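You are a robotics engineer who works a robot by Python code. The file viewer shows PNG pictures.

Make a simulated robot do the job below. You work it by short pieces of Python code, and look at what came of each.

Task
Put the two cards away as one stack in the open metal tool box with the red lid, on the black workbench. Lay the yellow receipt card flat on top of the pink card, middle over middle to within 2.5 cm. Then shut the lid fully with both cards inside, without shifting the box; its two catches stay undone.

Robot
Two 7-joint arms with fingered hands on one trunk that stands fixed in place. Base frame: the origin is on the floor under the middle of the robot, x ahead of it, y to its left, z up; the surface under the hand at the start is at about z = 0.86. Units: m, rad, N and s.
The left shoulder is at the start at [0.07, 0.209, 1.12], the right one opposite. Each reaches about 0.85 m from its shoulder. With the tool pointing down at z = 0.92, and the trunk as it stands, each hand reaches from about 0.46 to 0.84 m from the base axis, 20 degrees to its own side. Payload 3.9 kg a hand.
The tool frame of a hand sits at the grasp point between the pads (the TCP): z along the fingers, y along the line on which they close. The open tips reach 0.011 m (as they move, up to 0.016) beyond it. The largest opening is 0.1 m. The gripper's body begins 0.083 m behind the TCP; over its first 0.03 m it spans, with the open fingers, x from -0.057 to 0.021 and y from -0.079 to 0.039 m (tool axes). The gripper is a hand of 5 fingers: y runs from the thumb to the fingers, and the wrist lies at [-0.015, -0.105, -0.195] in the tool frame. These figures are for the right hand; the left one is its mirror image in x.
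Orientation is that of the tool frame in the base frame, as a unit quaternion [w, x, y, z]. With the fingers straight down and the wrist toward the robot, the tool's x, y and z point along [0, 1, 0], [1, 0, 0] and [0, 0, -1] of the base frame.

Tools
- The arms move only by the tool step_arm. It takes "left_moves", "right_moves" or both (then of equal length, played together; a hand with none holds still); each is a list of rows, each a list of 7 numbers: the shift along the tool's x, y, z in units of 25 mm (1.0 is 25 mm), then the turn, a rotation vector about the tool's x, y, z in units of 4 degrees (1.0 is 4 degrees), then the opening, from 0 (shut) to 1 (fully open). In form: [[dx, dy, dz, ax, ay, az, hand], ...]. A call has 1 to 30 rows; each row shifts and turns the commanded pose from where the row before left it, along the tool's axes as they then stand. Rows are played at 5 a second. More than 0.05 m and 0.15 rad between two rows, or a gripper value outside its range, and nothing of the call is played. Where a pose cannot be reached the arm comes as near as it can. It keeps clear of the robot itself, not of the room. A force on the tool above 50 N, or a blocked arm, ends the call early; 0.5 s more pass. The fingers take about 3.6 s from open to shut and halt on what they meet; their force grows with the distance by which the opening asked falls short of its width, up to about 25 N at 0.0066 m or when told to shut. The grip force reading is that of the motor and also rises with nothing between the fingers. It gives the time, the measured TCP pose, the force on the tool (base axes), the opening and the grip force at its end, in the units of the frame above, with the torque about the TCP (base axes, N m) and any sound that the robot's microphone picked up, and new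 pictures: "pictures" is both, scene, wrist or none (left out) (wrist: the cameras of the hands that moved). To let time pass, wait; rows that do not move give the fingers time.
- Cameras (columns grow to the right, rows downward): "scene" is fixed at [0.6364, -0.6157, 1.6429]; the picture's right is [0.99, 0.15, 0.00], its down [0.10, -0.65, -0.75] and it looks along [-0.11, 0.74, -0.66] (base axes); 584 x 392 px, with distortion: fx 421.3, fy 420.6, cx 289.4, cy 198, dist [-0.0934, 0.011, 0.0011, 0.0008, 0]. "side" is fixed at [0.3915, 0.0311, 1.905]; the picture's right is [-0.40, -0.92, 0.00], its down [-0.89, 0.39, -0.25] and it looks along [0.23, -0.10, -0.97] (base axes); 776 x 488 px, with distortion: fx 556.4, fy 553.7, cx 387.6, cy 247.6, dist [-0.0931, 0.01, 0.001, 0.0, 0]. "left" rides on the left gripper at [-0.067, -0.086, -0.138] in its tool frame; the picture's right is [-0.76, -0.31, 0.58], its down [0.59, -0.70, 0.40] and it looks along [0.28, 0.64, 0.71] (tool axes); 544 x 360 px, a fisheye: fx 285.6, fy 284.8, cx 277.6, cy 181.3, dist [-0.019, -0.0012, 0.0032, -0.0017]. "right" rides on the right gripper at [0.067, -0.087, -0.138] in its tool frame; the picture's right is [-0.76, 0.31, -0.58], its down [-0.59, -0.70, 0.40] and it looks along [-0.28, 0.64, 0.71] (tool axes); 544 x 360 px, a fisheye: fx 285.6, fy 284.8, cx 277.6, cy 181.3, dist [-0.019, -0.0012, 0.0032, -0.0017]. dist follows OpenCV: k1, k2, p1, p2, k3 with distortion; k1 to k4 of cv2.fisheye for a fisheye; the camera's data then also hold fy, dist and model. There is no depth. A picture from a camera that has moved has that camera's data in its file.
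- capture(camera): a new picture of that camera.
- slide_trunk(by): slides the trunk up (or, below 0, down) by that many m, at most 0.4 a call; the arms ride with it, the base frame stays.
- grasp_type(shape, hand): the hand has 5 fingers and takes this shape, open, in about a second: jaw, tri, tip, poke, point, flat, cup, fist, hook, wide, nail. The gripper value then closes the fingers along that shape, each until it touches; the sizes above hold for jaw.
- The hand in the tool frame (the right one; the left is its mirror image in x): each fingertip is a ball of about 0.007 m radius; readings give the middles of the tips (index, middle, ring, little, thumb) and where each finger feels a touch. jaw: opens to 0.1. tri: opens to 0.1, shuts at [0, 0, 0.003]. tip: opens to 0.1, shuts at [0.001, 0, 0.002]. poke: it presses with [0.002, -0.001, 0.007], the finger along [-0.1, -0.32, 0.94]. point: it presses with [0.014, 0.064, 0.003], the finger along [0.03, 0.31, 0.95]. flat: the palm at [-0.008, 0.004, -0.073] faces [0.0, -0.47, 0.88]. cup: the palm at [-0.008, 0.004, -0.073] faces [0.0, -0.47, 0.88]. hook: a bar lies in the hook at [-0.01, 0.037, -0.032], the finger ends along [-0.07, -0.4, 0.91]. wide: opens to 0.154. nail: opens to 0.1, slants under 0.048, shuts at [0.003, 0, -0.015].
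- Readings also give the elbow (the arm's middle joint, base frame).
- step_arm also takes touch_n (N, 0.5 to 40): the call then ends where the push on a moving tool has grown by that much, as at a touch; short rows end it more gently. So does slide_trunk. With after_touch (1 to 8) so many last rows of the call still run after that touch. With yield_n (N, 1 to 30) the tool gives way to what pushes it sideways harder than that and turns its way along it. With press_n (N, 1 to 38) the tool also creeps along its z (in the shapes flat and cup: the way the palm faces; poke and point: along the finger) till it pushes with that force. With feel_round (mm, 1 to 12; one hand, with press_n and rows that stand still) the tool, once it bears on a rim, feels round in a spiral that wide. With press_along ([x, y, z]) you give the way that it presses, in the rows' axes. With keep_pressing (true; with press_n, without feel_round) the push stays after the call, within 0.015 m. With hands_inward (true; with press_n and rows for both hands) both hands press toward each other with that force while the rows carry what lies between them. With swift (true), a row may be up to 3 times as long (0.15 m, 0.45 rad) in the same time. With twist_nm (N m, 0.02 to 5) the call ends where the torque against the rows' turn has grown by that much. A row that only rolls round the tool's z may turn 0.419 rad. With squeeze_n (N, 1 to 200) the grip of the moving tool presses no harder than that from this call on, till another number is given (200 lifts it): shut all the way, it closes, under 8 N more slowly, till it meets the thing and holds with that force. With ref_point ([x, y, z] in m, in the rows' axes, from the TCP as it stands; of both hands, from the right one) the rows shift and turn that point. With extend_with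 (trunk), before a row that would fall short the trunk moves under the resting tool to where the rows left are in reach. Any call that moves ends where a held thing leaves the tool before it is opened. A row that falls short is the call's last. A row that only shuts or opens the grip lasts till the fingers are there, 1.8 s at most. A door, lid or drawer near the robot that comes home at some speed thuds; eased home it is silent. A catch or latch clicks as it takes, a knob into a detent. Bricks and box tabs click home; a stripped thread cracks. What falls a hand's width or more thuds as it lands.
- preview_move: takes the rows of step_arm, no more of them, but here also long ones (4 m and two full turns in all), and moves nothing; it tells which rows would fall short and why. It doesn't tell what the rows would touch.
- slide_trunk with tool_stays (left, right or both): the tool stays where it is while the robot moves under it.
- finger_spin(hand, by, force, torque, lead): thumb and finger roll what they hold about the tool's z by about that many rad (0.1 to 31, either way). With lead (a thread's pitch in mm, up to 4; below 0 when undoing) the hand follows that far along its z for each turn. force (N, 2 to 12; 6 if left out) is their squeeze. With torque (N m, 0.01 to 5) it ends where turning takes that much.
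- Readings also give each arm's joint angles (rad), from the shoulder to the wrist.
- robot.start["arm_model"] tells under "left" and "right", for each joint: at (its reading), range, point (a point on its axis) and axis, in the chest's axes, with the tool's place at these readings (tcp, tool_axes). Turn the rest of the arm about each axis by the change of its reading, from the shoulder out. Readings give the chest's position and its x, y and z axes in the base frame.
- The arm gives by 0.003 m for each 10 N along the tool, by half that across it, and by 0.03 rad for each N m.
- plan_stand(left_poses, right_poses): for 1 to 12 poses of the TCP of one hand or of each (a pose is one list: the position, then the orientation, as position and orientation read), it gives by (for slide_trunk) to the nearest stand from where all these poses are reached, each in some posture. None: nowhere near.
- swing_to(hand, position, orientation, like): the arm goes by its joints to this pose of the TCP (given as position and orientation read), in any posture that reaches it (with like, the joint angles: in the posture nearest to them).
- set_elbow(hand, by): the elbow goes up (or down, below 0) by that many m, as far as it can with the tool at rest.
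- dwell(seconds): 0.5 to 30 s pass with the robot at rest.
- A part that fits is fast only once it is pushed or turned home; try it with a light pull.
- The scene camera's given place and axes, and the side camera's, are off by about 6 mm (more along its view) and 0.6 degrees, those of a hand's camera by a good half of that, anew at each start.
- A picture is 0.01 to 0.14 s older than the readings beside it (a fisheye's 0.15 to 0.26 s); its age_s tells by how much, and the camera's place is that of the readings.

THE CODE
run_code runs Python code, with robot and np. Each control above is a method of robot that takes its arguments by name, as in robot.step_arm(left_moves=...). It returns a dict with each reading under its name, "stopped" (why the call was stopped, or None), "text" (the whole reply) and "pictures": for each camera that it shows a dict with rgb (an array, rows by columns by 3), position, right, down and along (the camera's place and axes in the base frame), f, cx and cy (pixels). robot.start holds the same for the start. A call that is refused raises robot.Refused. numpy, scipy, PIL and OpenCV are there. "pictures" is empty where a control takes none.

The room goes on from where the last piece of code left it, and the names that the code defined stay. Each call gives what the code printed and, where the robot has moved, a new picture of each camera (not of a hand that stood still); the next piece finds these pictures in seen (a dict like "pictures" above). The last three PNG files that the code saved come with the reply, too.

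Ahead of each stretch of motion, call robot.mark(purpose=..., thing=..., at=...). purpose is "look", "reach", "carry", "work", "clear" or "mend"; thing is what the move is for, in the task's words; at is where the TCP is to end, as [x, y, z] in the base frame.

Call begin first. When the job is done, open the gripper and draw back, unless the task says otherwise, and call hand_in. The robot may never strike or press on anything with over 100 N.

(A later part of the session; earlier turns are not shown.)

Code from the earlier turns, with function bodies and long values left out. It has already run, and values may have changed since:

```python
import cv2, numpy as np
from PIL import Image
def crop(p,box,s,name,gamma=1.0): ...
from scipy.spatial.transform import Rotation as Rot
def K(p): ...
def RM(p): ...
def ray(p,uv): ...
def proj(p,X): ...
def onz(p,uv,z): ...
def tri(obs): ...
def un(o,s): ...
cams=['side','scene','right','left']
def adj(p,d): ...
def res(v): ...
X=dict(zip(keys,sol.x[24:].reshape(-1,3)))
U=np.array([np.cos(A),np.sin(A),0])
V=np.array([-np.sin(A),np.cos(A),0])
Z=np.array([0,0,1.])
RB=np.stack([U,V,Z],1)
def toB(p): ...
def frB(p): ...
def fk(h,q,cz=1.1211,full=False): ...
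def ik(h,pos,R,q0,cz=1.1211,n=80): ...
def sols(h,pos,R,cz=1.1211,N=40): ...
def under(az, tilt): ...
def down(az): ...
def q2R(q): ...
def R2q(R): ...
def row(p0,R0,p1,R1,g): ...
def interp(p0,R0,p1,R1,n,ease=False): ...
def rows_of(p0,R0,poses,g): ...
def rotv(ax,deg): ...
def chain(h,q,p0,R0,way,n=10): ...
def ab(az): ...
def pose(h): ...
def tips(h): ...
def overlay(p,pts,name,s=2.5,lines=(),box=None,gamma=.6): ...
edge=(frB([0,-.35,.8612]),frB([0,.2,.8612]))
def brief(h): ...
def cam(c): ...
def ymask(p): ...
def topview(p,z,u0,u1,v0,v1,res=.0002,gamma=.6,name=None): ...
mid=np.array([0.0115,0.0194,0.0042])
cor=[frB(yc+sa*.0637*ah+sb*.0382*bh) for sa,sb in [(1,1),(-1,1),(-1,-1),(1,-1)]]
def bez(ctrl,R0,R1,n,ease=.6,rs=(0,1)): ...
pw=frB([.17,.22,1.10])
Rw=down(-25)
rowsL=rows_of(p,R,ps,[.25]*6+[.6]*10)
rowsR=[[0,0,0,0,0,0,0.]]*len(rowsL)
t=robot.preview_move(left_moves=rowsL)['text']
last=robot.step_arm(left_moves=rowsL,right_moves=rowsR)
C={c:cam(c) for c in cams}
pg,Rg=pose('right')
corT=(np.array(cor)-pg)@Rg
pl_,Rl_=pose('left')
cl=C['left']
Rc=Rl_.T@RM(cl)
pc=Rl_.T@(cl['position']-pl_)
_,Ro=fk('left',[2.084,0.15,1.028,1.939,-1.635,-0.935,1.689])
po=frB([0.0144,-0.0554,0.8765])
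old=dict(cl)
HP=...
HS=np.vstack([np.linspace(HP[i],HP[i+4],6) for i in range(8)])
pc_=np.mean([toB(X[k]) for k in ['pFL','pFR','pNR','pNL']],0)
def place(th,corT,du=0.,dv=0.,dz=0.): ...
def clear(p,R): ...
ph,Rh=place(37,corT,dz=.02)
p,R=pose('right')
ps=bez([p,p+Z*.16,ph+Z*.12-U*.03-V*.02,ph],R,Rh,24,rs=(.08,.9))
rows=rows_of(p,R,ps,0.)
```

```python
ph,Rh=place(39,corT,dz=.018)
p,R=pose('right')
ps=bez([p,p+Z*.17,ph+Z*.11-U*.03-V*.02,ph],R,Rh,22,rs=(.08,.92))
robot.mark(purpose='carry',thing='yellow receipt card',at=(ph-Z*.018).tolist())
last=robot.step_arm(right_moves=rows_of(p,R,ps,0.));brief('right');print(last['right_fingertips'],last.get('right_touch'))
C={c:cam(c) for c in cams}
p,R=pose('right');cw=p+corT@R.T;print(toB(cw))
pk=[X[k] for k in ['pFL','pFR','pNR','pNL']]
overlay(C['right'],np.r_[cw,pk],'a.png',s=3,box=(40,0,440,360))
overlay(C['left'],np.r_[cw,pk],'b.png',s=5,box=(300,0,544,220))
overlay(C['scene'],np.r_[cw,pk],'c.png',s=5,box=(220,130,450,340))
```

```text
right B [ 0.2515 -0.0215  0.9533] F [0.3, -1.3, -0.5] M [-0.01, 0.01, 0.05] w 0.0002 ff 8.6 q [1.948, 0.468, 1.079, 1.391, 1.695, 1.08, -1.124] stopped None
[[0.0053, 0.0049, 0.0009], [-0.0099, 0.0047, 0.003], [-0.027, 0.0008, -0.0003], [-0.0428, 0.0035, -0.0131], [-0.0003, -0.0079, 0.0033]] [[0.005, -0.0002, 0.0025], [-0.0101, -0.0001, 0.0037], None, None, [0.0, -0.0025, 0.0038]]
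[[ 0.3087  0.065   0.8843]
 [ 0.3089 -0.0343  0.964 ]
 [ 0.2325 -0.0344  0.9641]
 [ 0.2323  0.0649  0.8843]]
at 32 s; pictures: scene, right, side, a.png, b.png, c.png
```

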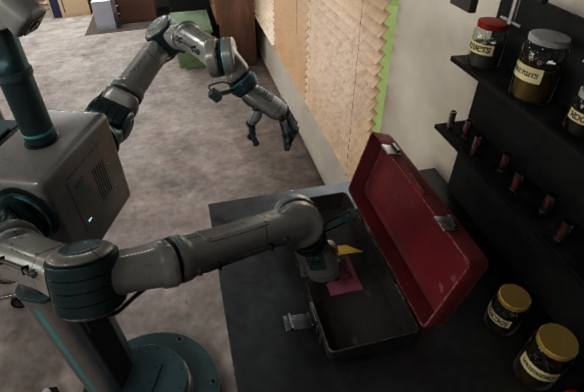

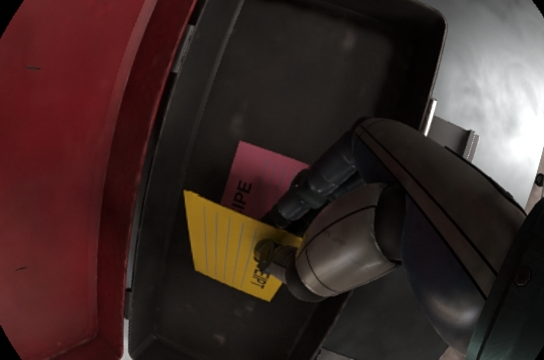

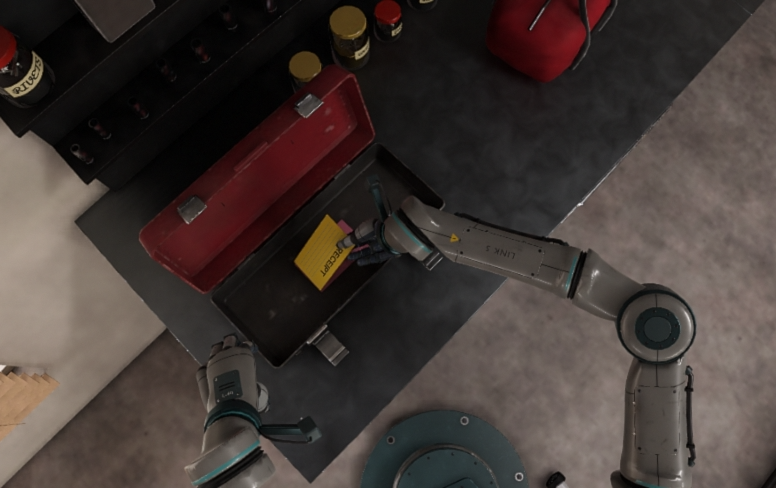

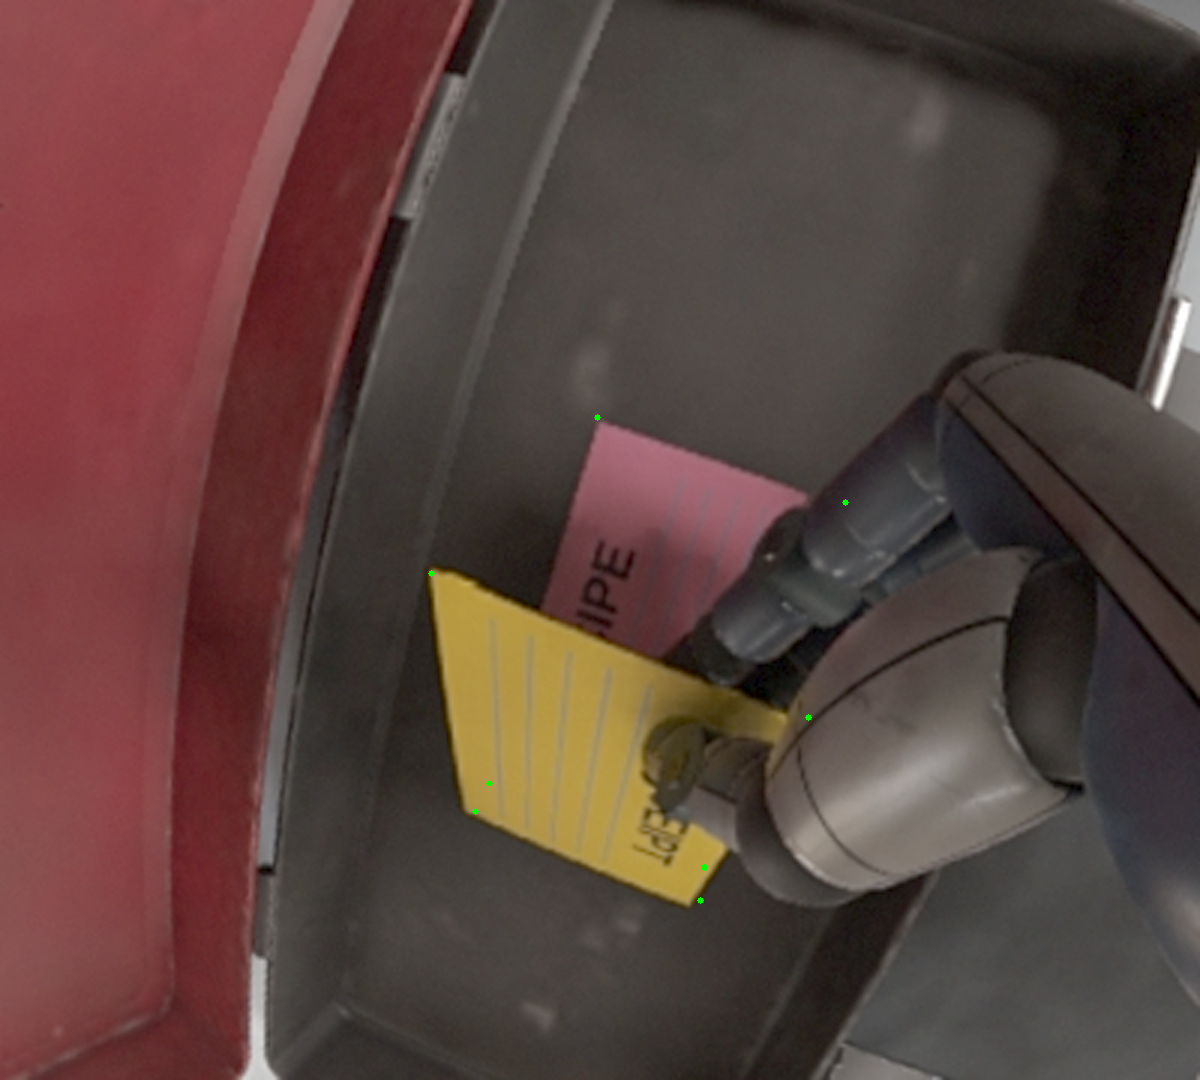

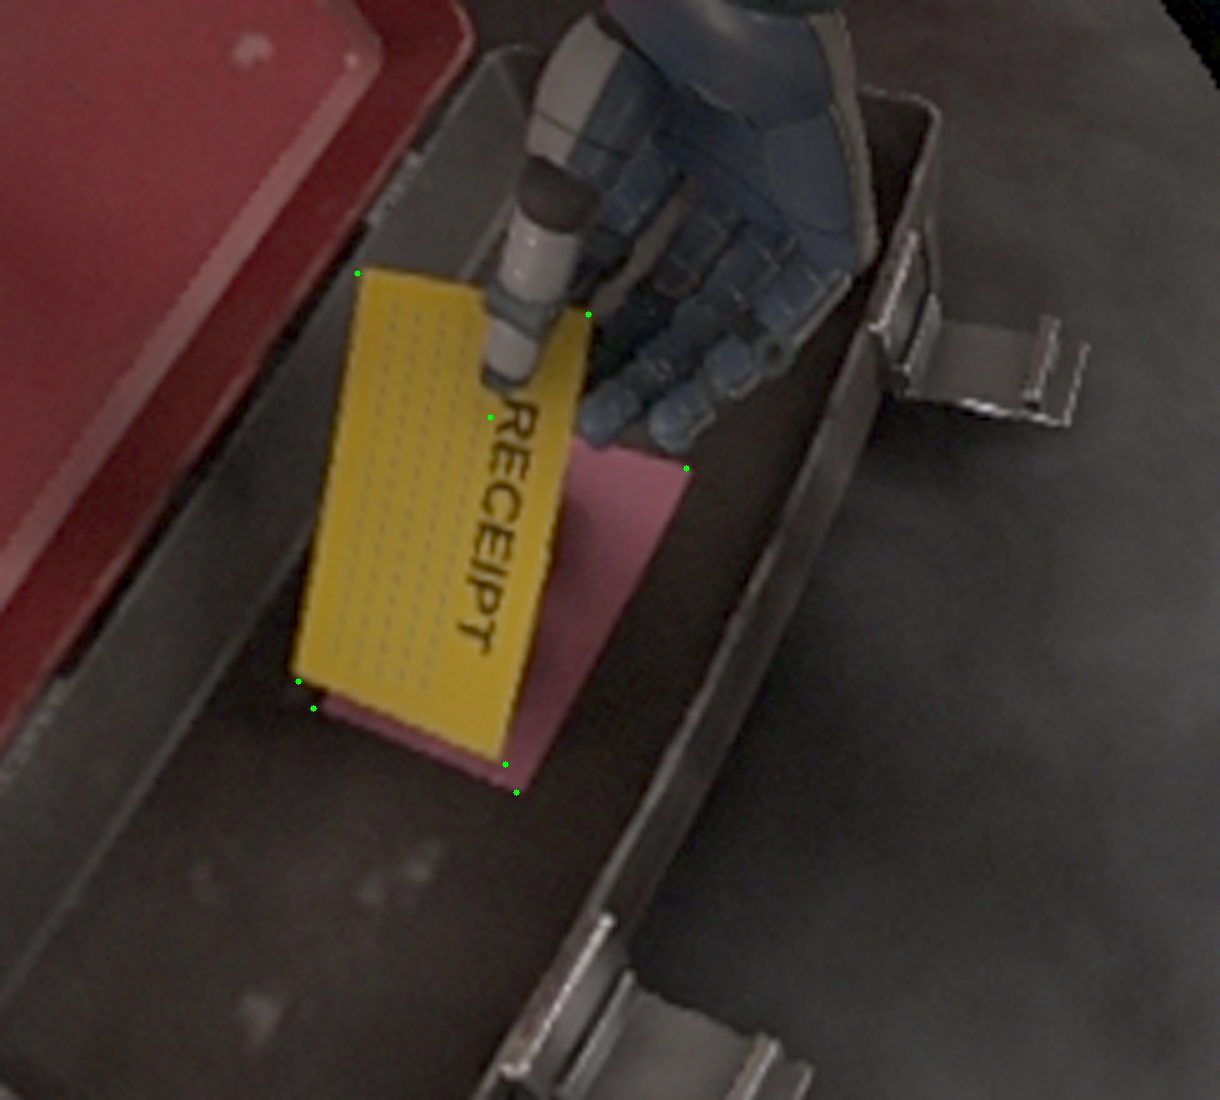

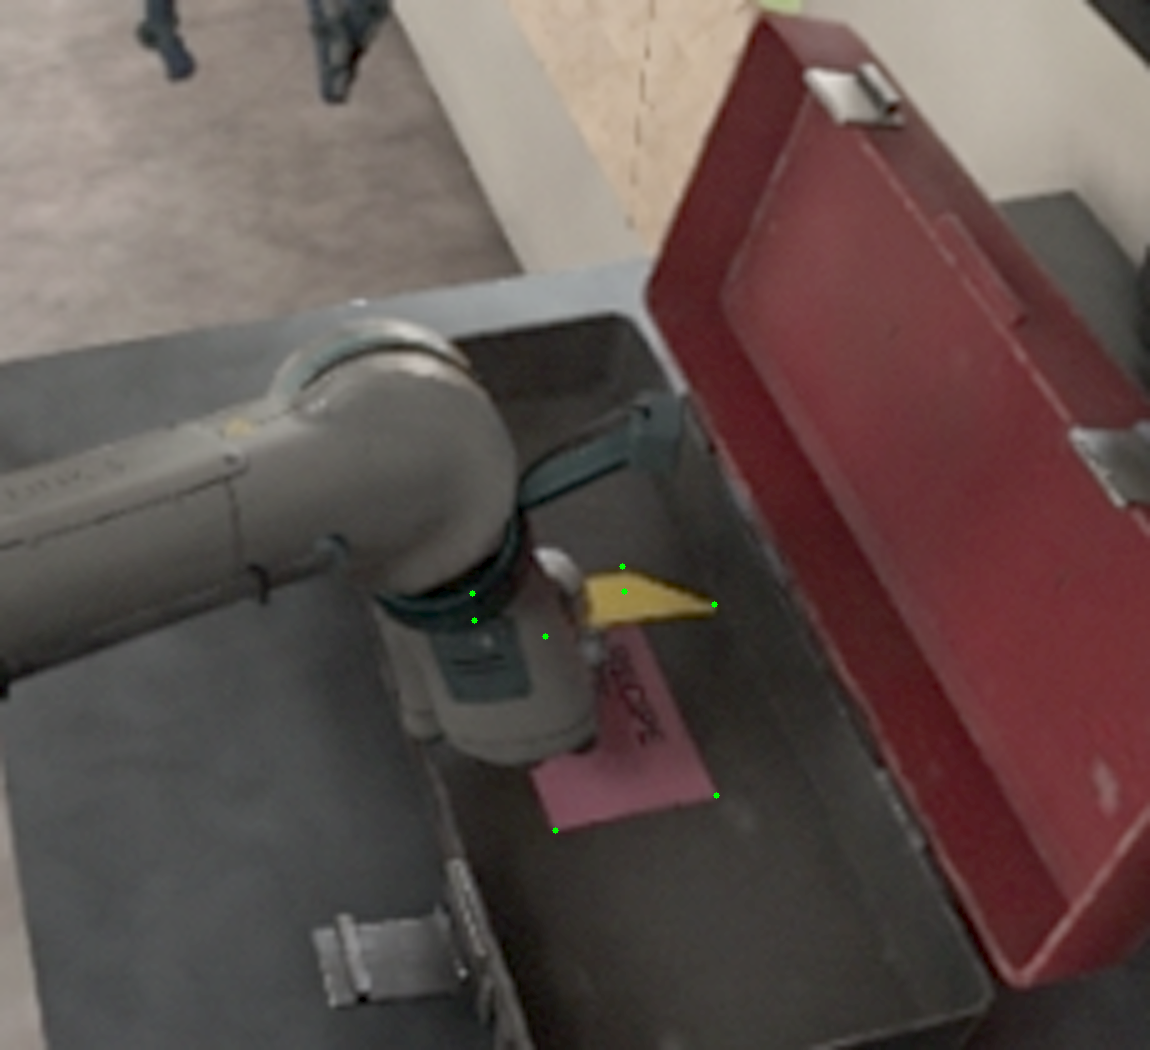

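```python
p,R=pose('right');pt=p-Z*.0175-V*.0025+U*.0005
ps=interp(p,R,pt,R,6,ease=True)
last=robot.step_arm(right_moves=rows_of(p,R,ps,0.),touch_n=3);brief('right');print(last['right_fingertips'],last.get('right_touch'))
p,R=pose('right');cw=p+corT@R.T;print(toB(cw))
overlay(cam('left'),np.r_[cw,pk],'a.png',s=5,box=(300,0,544,220))
if last['stopped'] is None and toB(cw)[0,2]<.870:
    last=robot.step_arm(right_moves=[[0,0,0,0,0,0,.12]]);brief('right');print(last['right_fingertips'],last.get('right_touch'))
    overlay(cam('left'),np.r_[cw,pk],'b.png',s=5,box=(300,0,544,220))
```

```text
right B [ 0.2536 -0.0251  0.9345] F [-0.4, -0.7, 0.0] M [-0.01, 0.01, 0.01] w 0.0002 ff 8.4 q [1.913, 0.466, 1.073, 1.384, 1.686, 1.047, -1.117] stopped None
[[0.0053, 0.0049, 0.0009], [-0.0092, 0.0053, 0.0035], [-0.027, 0.0008, -0.0003], [-0.0428, 0.0035, -0.0131], [-0.0003, -0.0079, 0.0033]] [[0.0068, 0.0003, 0.0005], [-0.0097, -0.0003, 0.004], None, None, [0.0001, -0.0016, 0.0025]]
[[ 0.3108  0.0614  0.8655]
 [ 0.311  -0.038   0.9452]
 [ 0.2346 -0.0381  0.9453]
 [ 0.2344  0.0613  0.8655]]
right B [ 0.2536 -0.0252  0.9349] F [0.1, 0.7, 0.9] M [0.0, 0.02, -0.01] w 0.0127 ff 0.1 q [1.915, 0.466, 1.072, 1.384, 1.686, 1.047, -1.117] stopped None
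[[0.0059, 0.012, 0.0022], [-0.0108, 0.0131, 0.0048], [-0.0272, 0.0129, 0.0004], [-0.0427, 0.0145, -0.0111], [-0.0002, -0.0145, 0.0024]] None
at 35 s; pictures: scene, right, side, a.png, b.png
```

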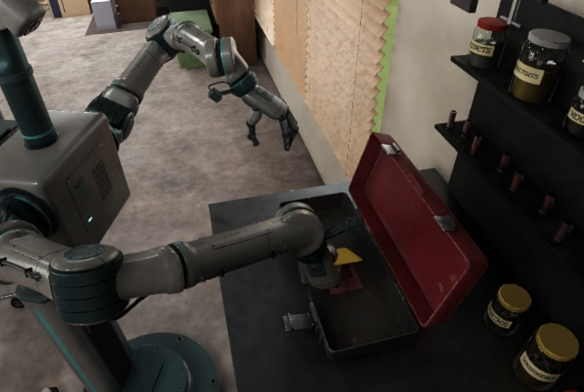

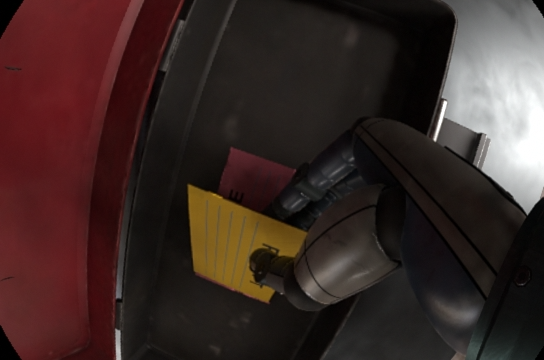

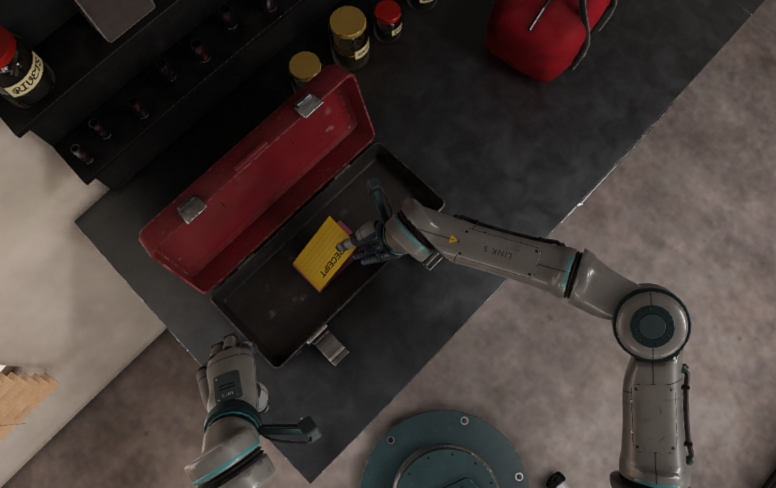

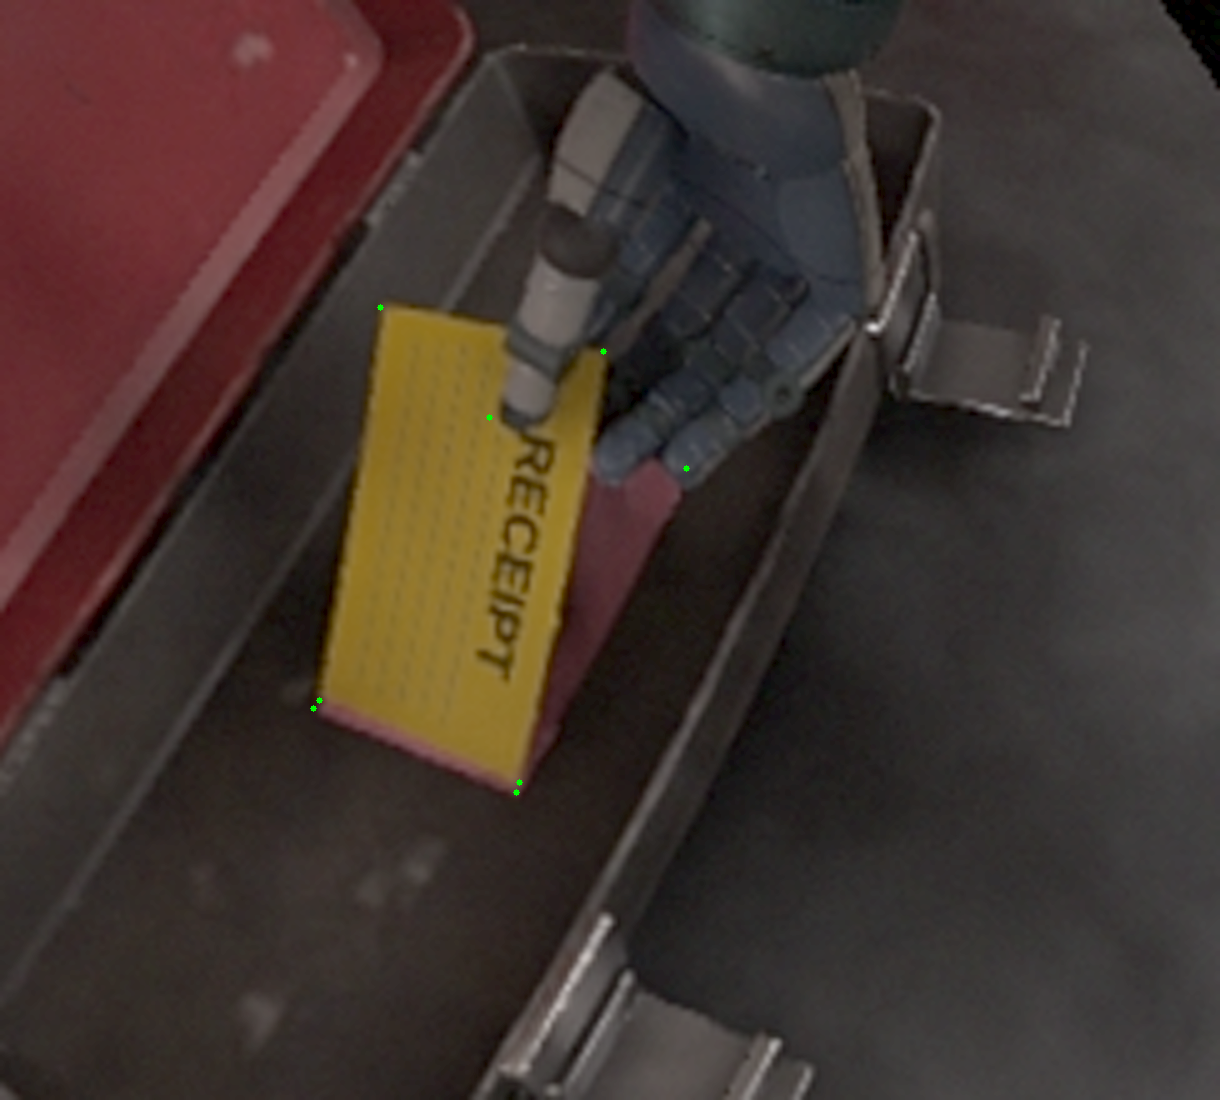

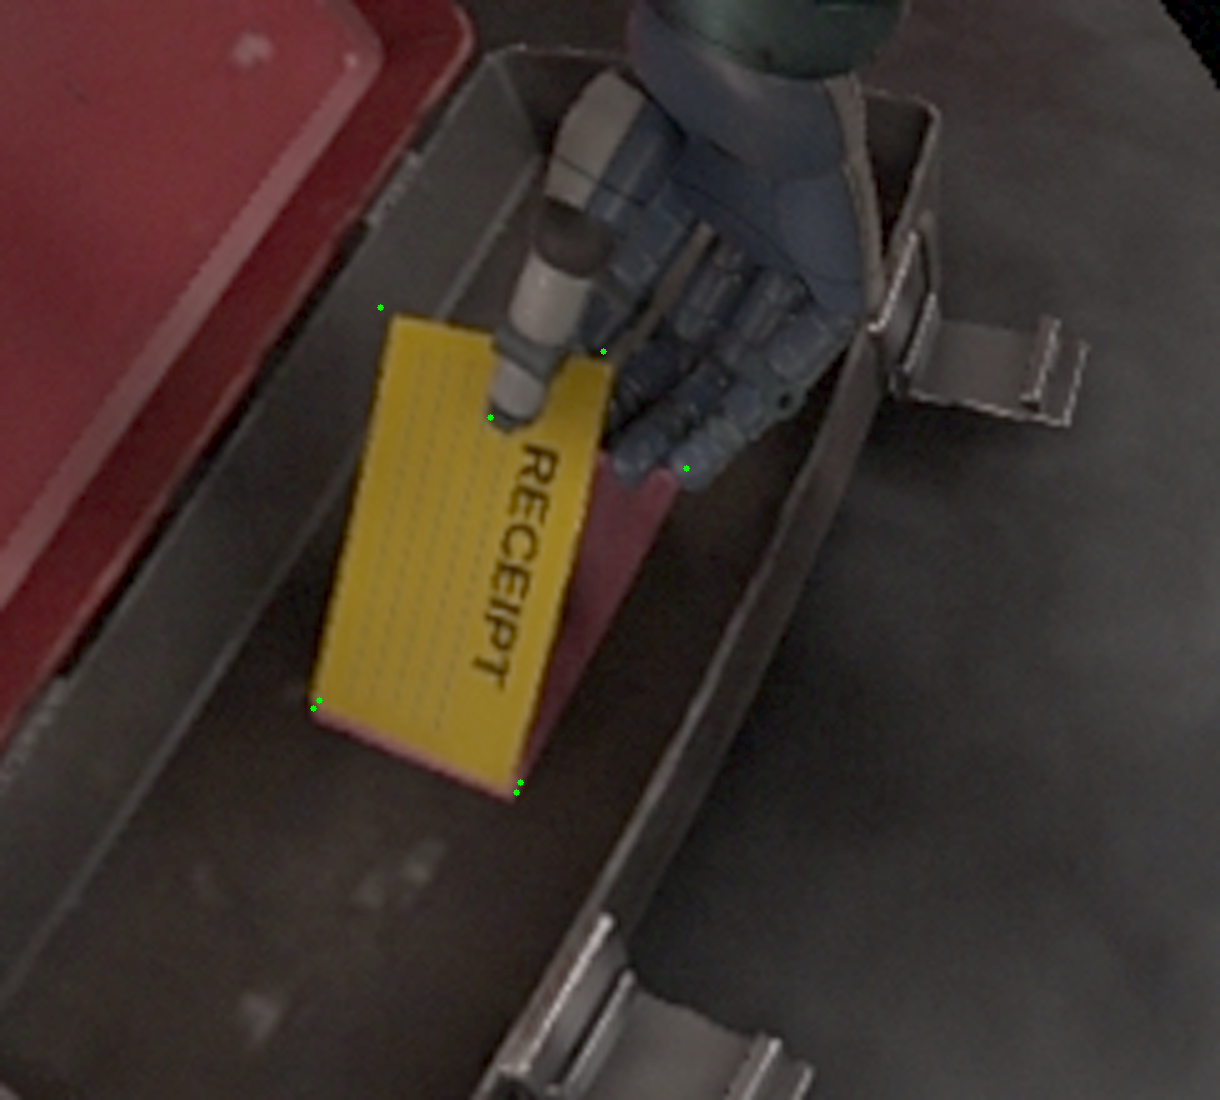

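```python
p,R=pose('right')
ps=[(p-V*d+Z*d*.16+U*d*.06,R) for d in [.007,.018,.031,.044,.053]]
robot.mark(purpose='clear',thing='yellow receipt card',at=ps[-1][0].tolist())
last=robot.step_arm(right_moves=rows_of(p,R,ps,.12));brief('right');print(last['text'][-300:])
C={c:cam(c) for c in cams}
overlay(C['left'],np.array(pk),'b.png',s=5,box=(300,0,544,220))
```

```text
right B [ 0.2564 -0.0777  0.9459] F [0.1, 0.1, -0.1] M [0.03, -0.02, 0.0] w 0.0132 ff 0.0 q [1.902, 0.525, 1.082, 1.299, 1.724, 1.108, -1.29] stopped None
902, 0.525, 1.082, 1.299, 1.724, 1.108, -1.29]
right_elbow: [0.3227, -0.33, 1.1885]
right joints allow a turn about the tool's z of: [0.873, -2.967]
trunk travel left (down, up): [-0.762, 0.078]
chest position: [0.0001, -0.0002, 1.1198]
chest axes: [[1.0, 0.0, 0.0], [0.0, 1.0, 0.0], [0.0, 0.0, 1.0]]
at 37 s; pictures: scene, right, side, b.png
```

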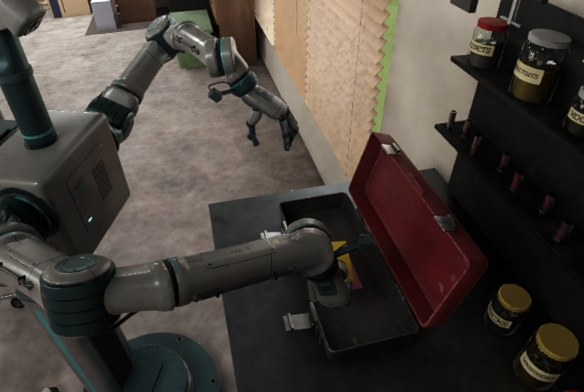

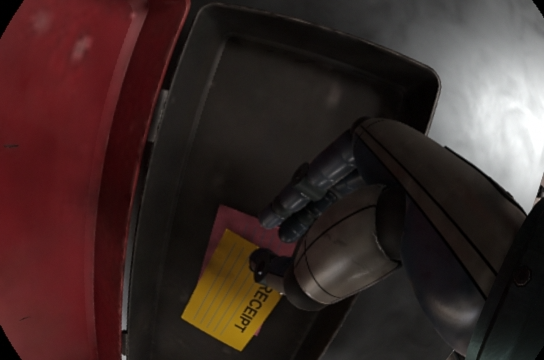

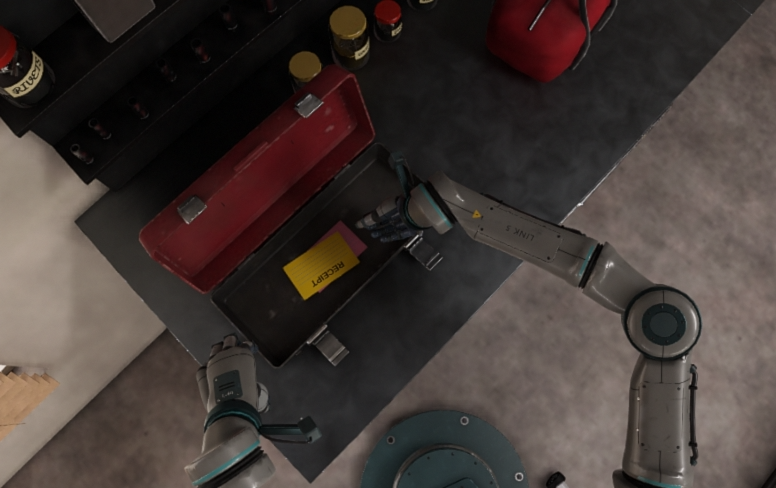

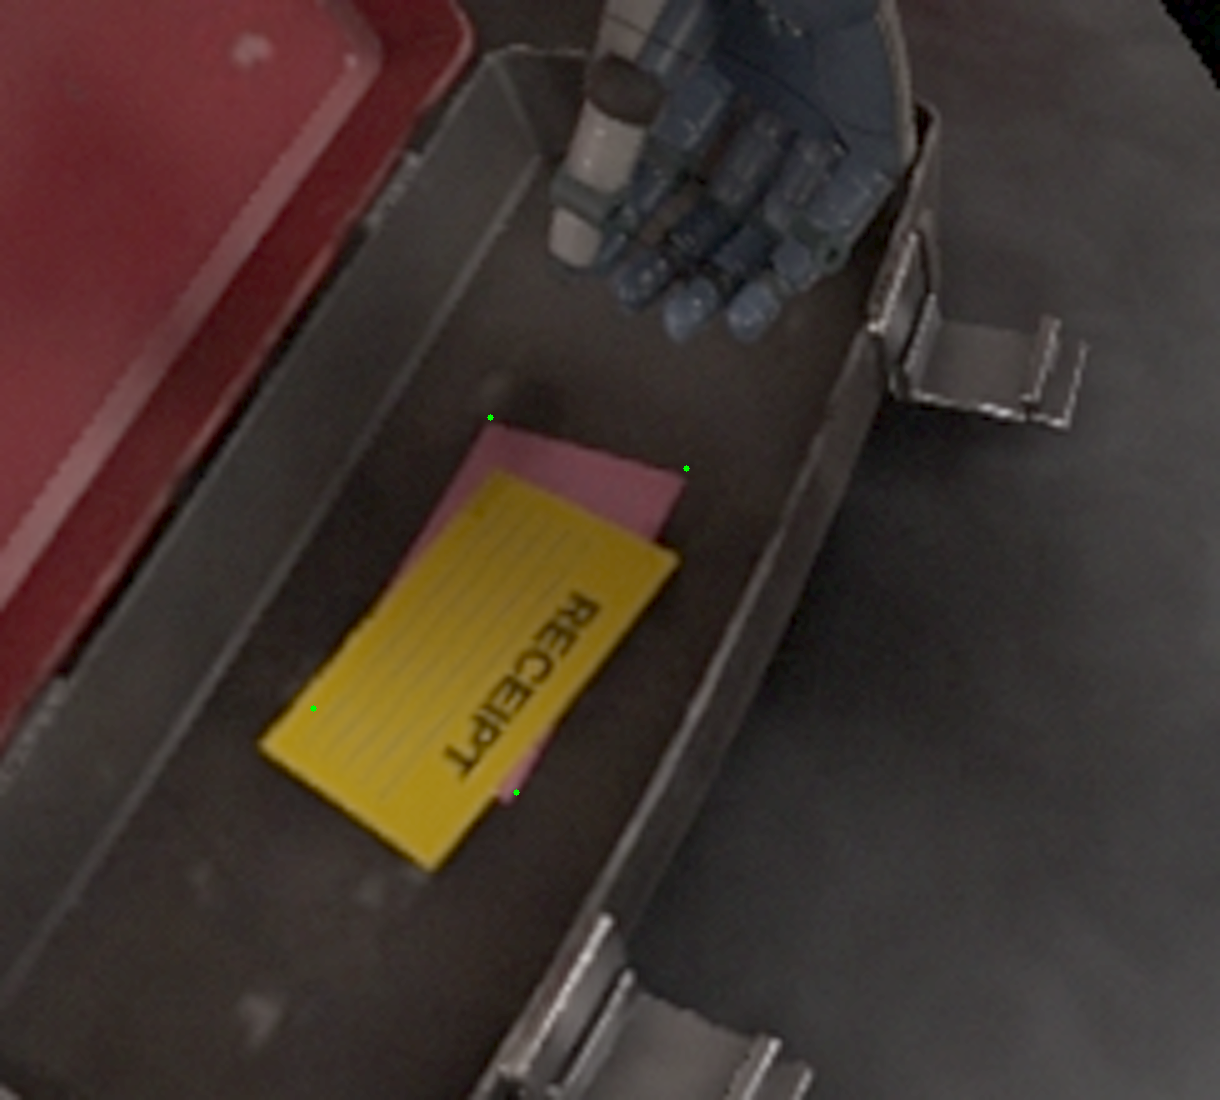

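```python
ims=[topview(C[c],.8658,.20,.35,-.08,.12,res=.0003) for c in cams]
Image.fromarray(np.vstack([np.hstack(ims[:2]),np.hstack(ims[2:])])).save('a.png')
l5=un((300,0),5)
Y=np.array([toB(onz(C['left'],l5(*uv),.866)) for uv in [(256,744),(497,468),(682,556),(432,872)]]);print(Y,Y.mean(0))
Pk=np.array([toB(onz(C['left'],l5(*uv),.8653)) for uv in [(491,422),(687,478),(509,805)]]);print(Pk,(Pk[0]+Pk[2])/2)
overlay(C['right'],[],'b.png',s=7,box=(160,190,320,360))
```

```text
[[ 0.3224  0.0838  0.866 ]
 [ 0.2976 -0.0424  0.866 ]
 [ 0.2218 -0.0301  0.866 ]
 [ 0.2442  0.0978  0.866 ]] [0.2715 0.0273 0.866 ]
[[ 0.3097 -0.0613  0.8653]
 [ 0.2327 -0.0601  0.8653]
 [ 0.2339  0.0691  0.8653]] [0.2718 0.0039 0.8653]
at 37 s; pictures: a.png, b.png
```

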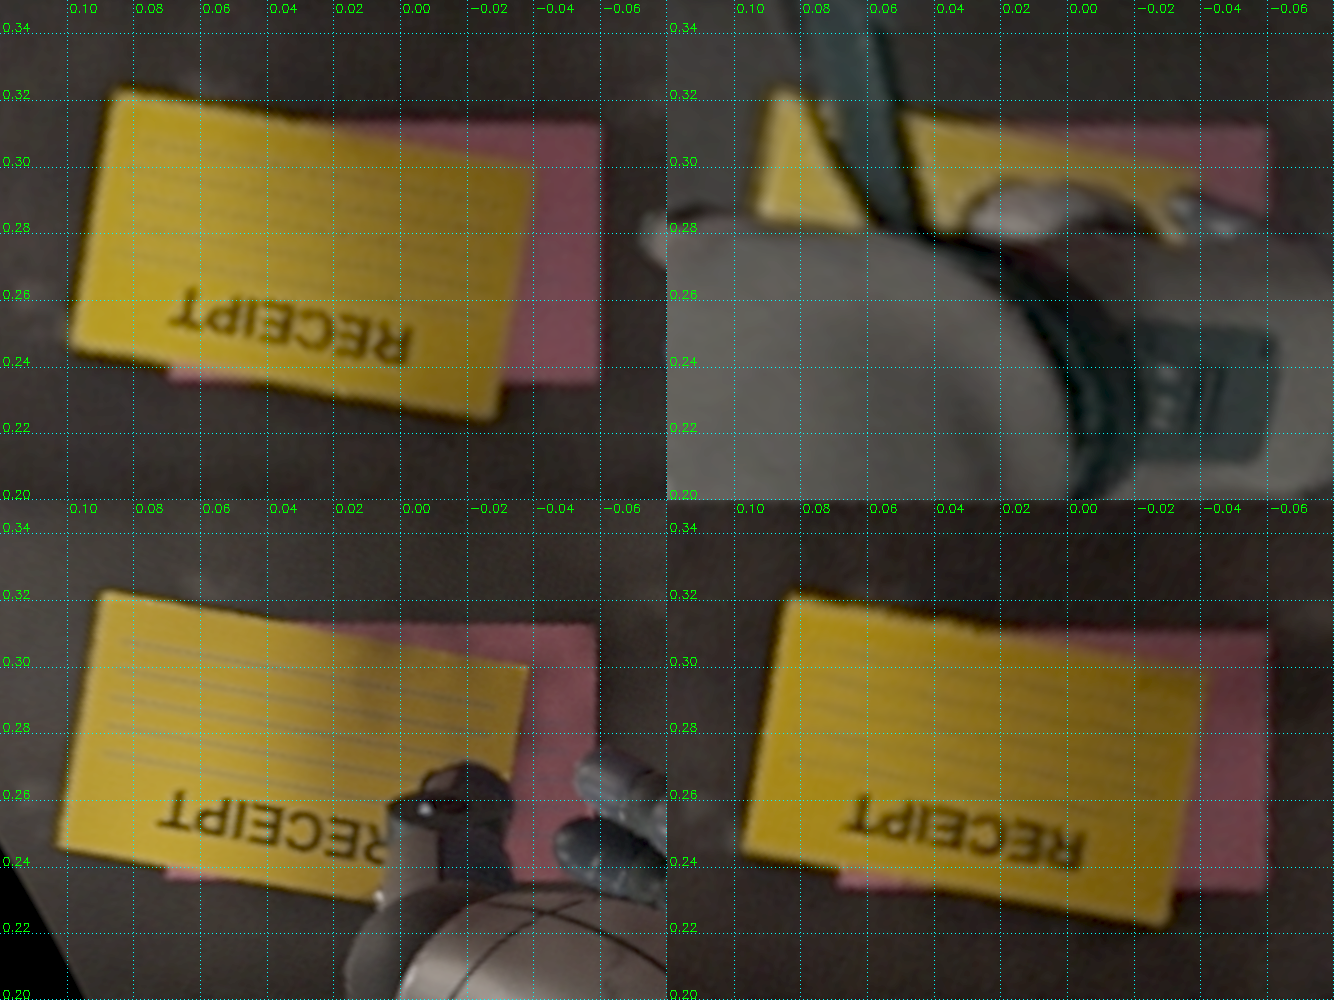

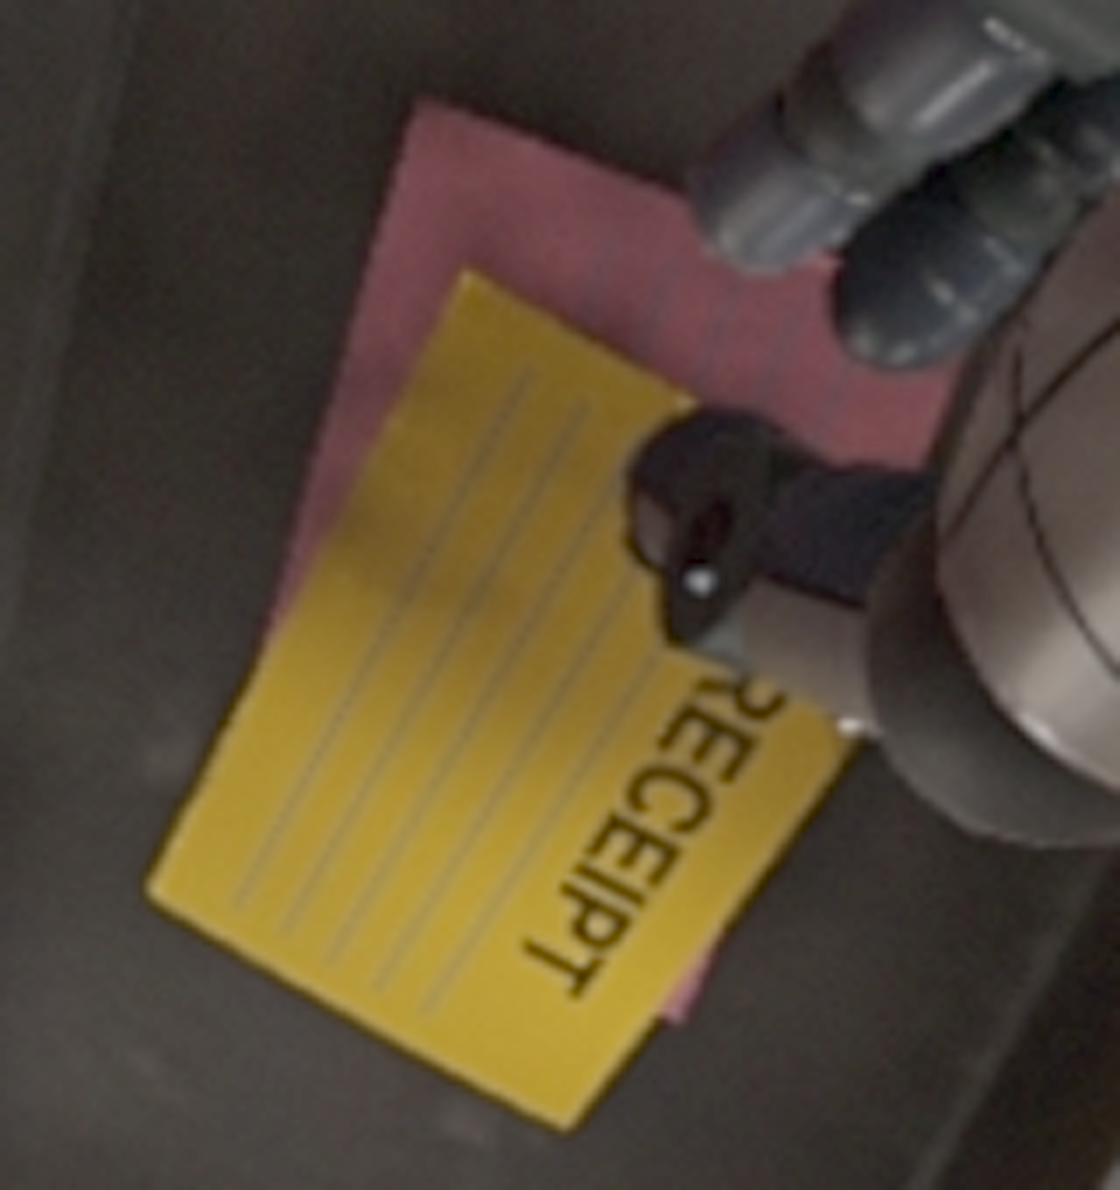

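```python
p,R=pose('left')
Rn=down(-88)@rotv([1,0,0],5)
pt=frB([.257,.113,.8653+.0073+.008])-Rn@mid
ps=bez([p,pt+Z*.13,pt],R,Rn,15,rs=(0,.8))
rows=rows_of(p,R,ps,.25)
t=robot.preview_move(left_moves=rows)['text'];print(t[:100]);assert t.startswith('every row')
robot.mark(purpose='mend',thing='yellow receipt card',at=(pt-Z*.009-V*.04).tolist())
last=robot.step_arm(left_moves=rows);brief('left');print(tips('left'))
p,R=pose('left');mid=np.array(last['left_fingertips'][1])
pt=frB([.257,.112,.8653+.0073-.005])-R@mid
last=robot.step_arm(left_moves=rows_of(p,R,interp(p,R,pt,R,10),.25),touch_n=2);brief('left');print(tips('left'),last.get('left_touch'))
C={c:cam(c) for c in cams}
overlay(C['left'],frB(tips('left')),'b.png',s=4,box=(160,60,460,330))
```

```text
every row is in reach
left fingertips at the last pose, as now bent (base frame): [[0.592, 0.103, 0.
left B [0.2433 0.1313 0.8873] F [0.0, -0.1, 1.4] M [-0.01, 0.02, -0.02] w 0.0246 ff 0.0 q [1.826, 0.82, 1.141, 1.536, -0.777, -1.016, -0.38] stopped None
[[0.2378 0.112  0.8817]
 [0.2546 0.1123 0.8812]
 [0.2726 0.113  0.8855]
 [0.2871 0.11   0.8968]
 [0.2433 0.1513 0.8861]]
left B [0.2464 0.1319 0.8772] F [0.6, -0.5, 0.6] M [0.01, -0.04, 0.0] w 0.0246 ff 0.0 q [1.808, 0.813, 1.136, 1.52, -0.778, -0.997, -0.401] stopped stopped in row 10 (left hand): the force on the tool changed by as much as was asked; the commanded pose now lies on the row's line, as far along as the tool got
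[[0.2408 0.1126 0.8716]
 [0.2581 0.1137 0.8712]
 [0.2756 0.1136 0.8754]
 [0.2901 0.1106 0.8867]
 [0.2463 0.1519 0.876 ]] [None, [0.0068, 0.0208, 0.0122], None, None, None]
at 43 s; pictures: scene, left, side, b.png
```

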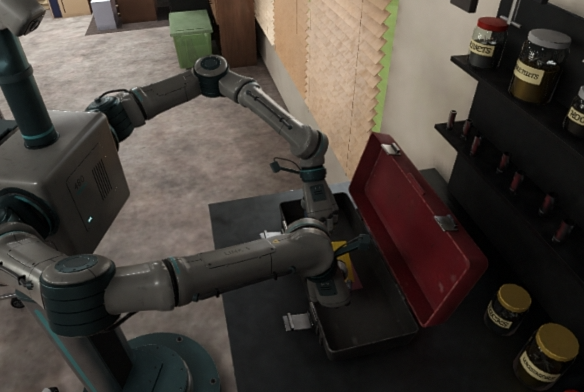

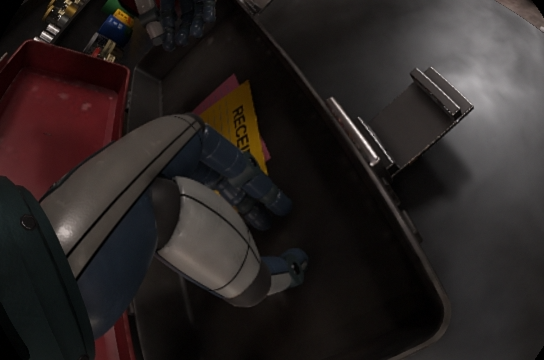

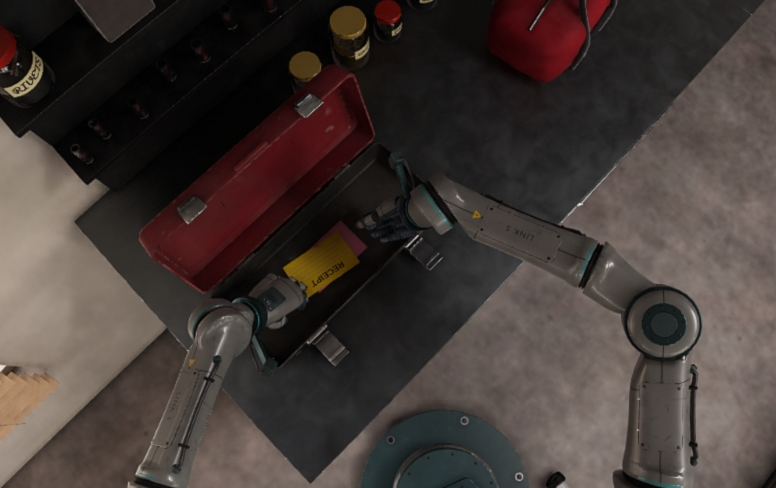

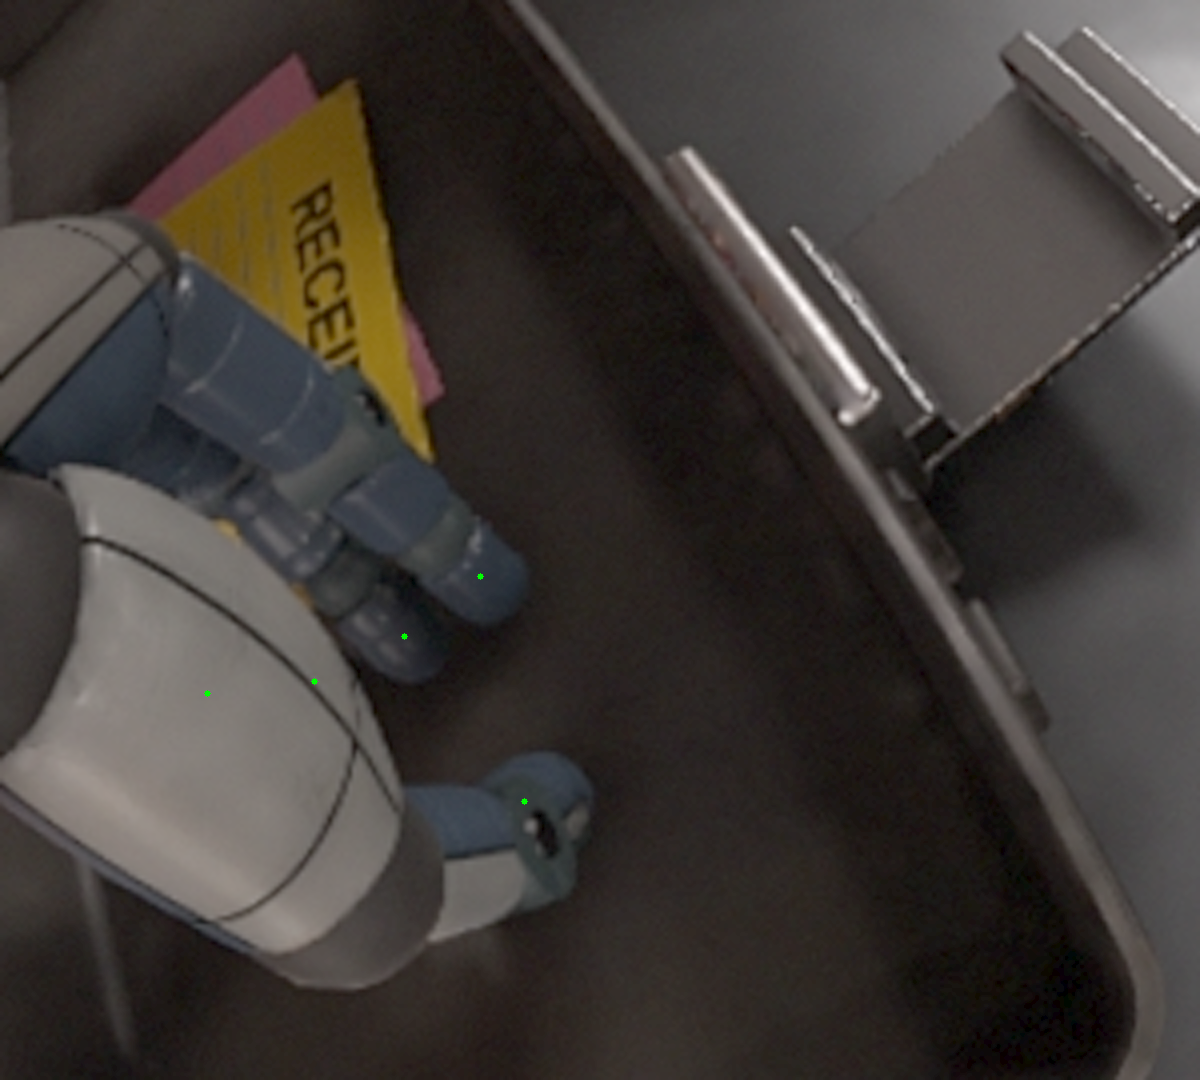

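```python
p,R=pose('left');ps=interp(p,R,p-V*.037,R,10,ease=True)
last=robot.step_arm(left_moves=rows_of(p,R,ps,.25),press_n=1.5,press_along=(R.T@-Z).tolist());brief('left');print(tips('left'),last.get('left_touch'))
C={c:cam(c) for c in cams}
ims=[topview(C[c],.8658,.20,.35,-.09,.11,res=.0003) for c in cams]
Image.fromarray(np.vstack([np.hstack(ims[:2]),np.hstack(ims[2:])])).save('a.png')
overlay(C['right'],[],'b.png',s=7,box=(160,190,320,360))
```

```text
left B [0.2458 0.0942 0.8784] F [-0.2, 0.1, 1.4] M [-0.05, -0.02, 0.01] w 0.0244 ff 0.0 q [1.799, 0.702, 1.134, 1.45, -0.768, -0.972, -0.374] stopped None
[[0.2404 0.0749 0.8728]
 [0.2595 0.0753 0.8732]
 [0.2752 0.076  0.8765]
 [0.2897 0.0731 0.8879]
 [0.2458 0.1142 0.8772]] [None, [0.0078, 0.0218, 0.0117], None, None, None]
at 45 s; pictures: scene, left, side, a.png, b.png
```

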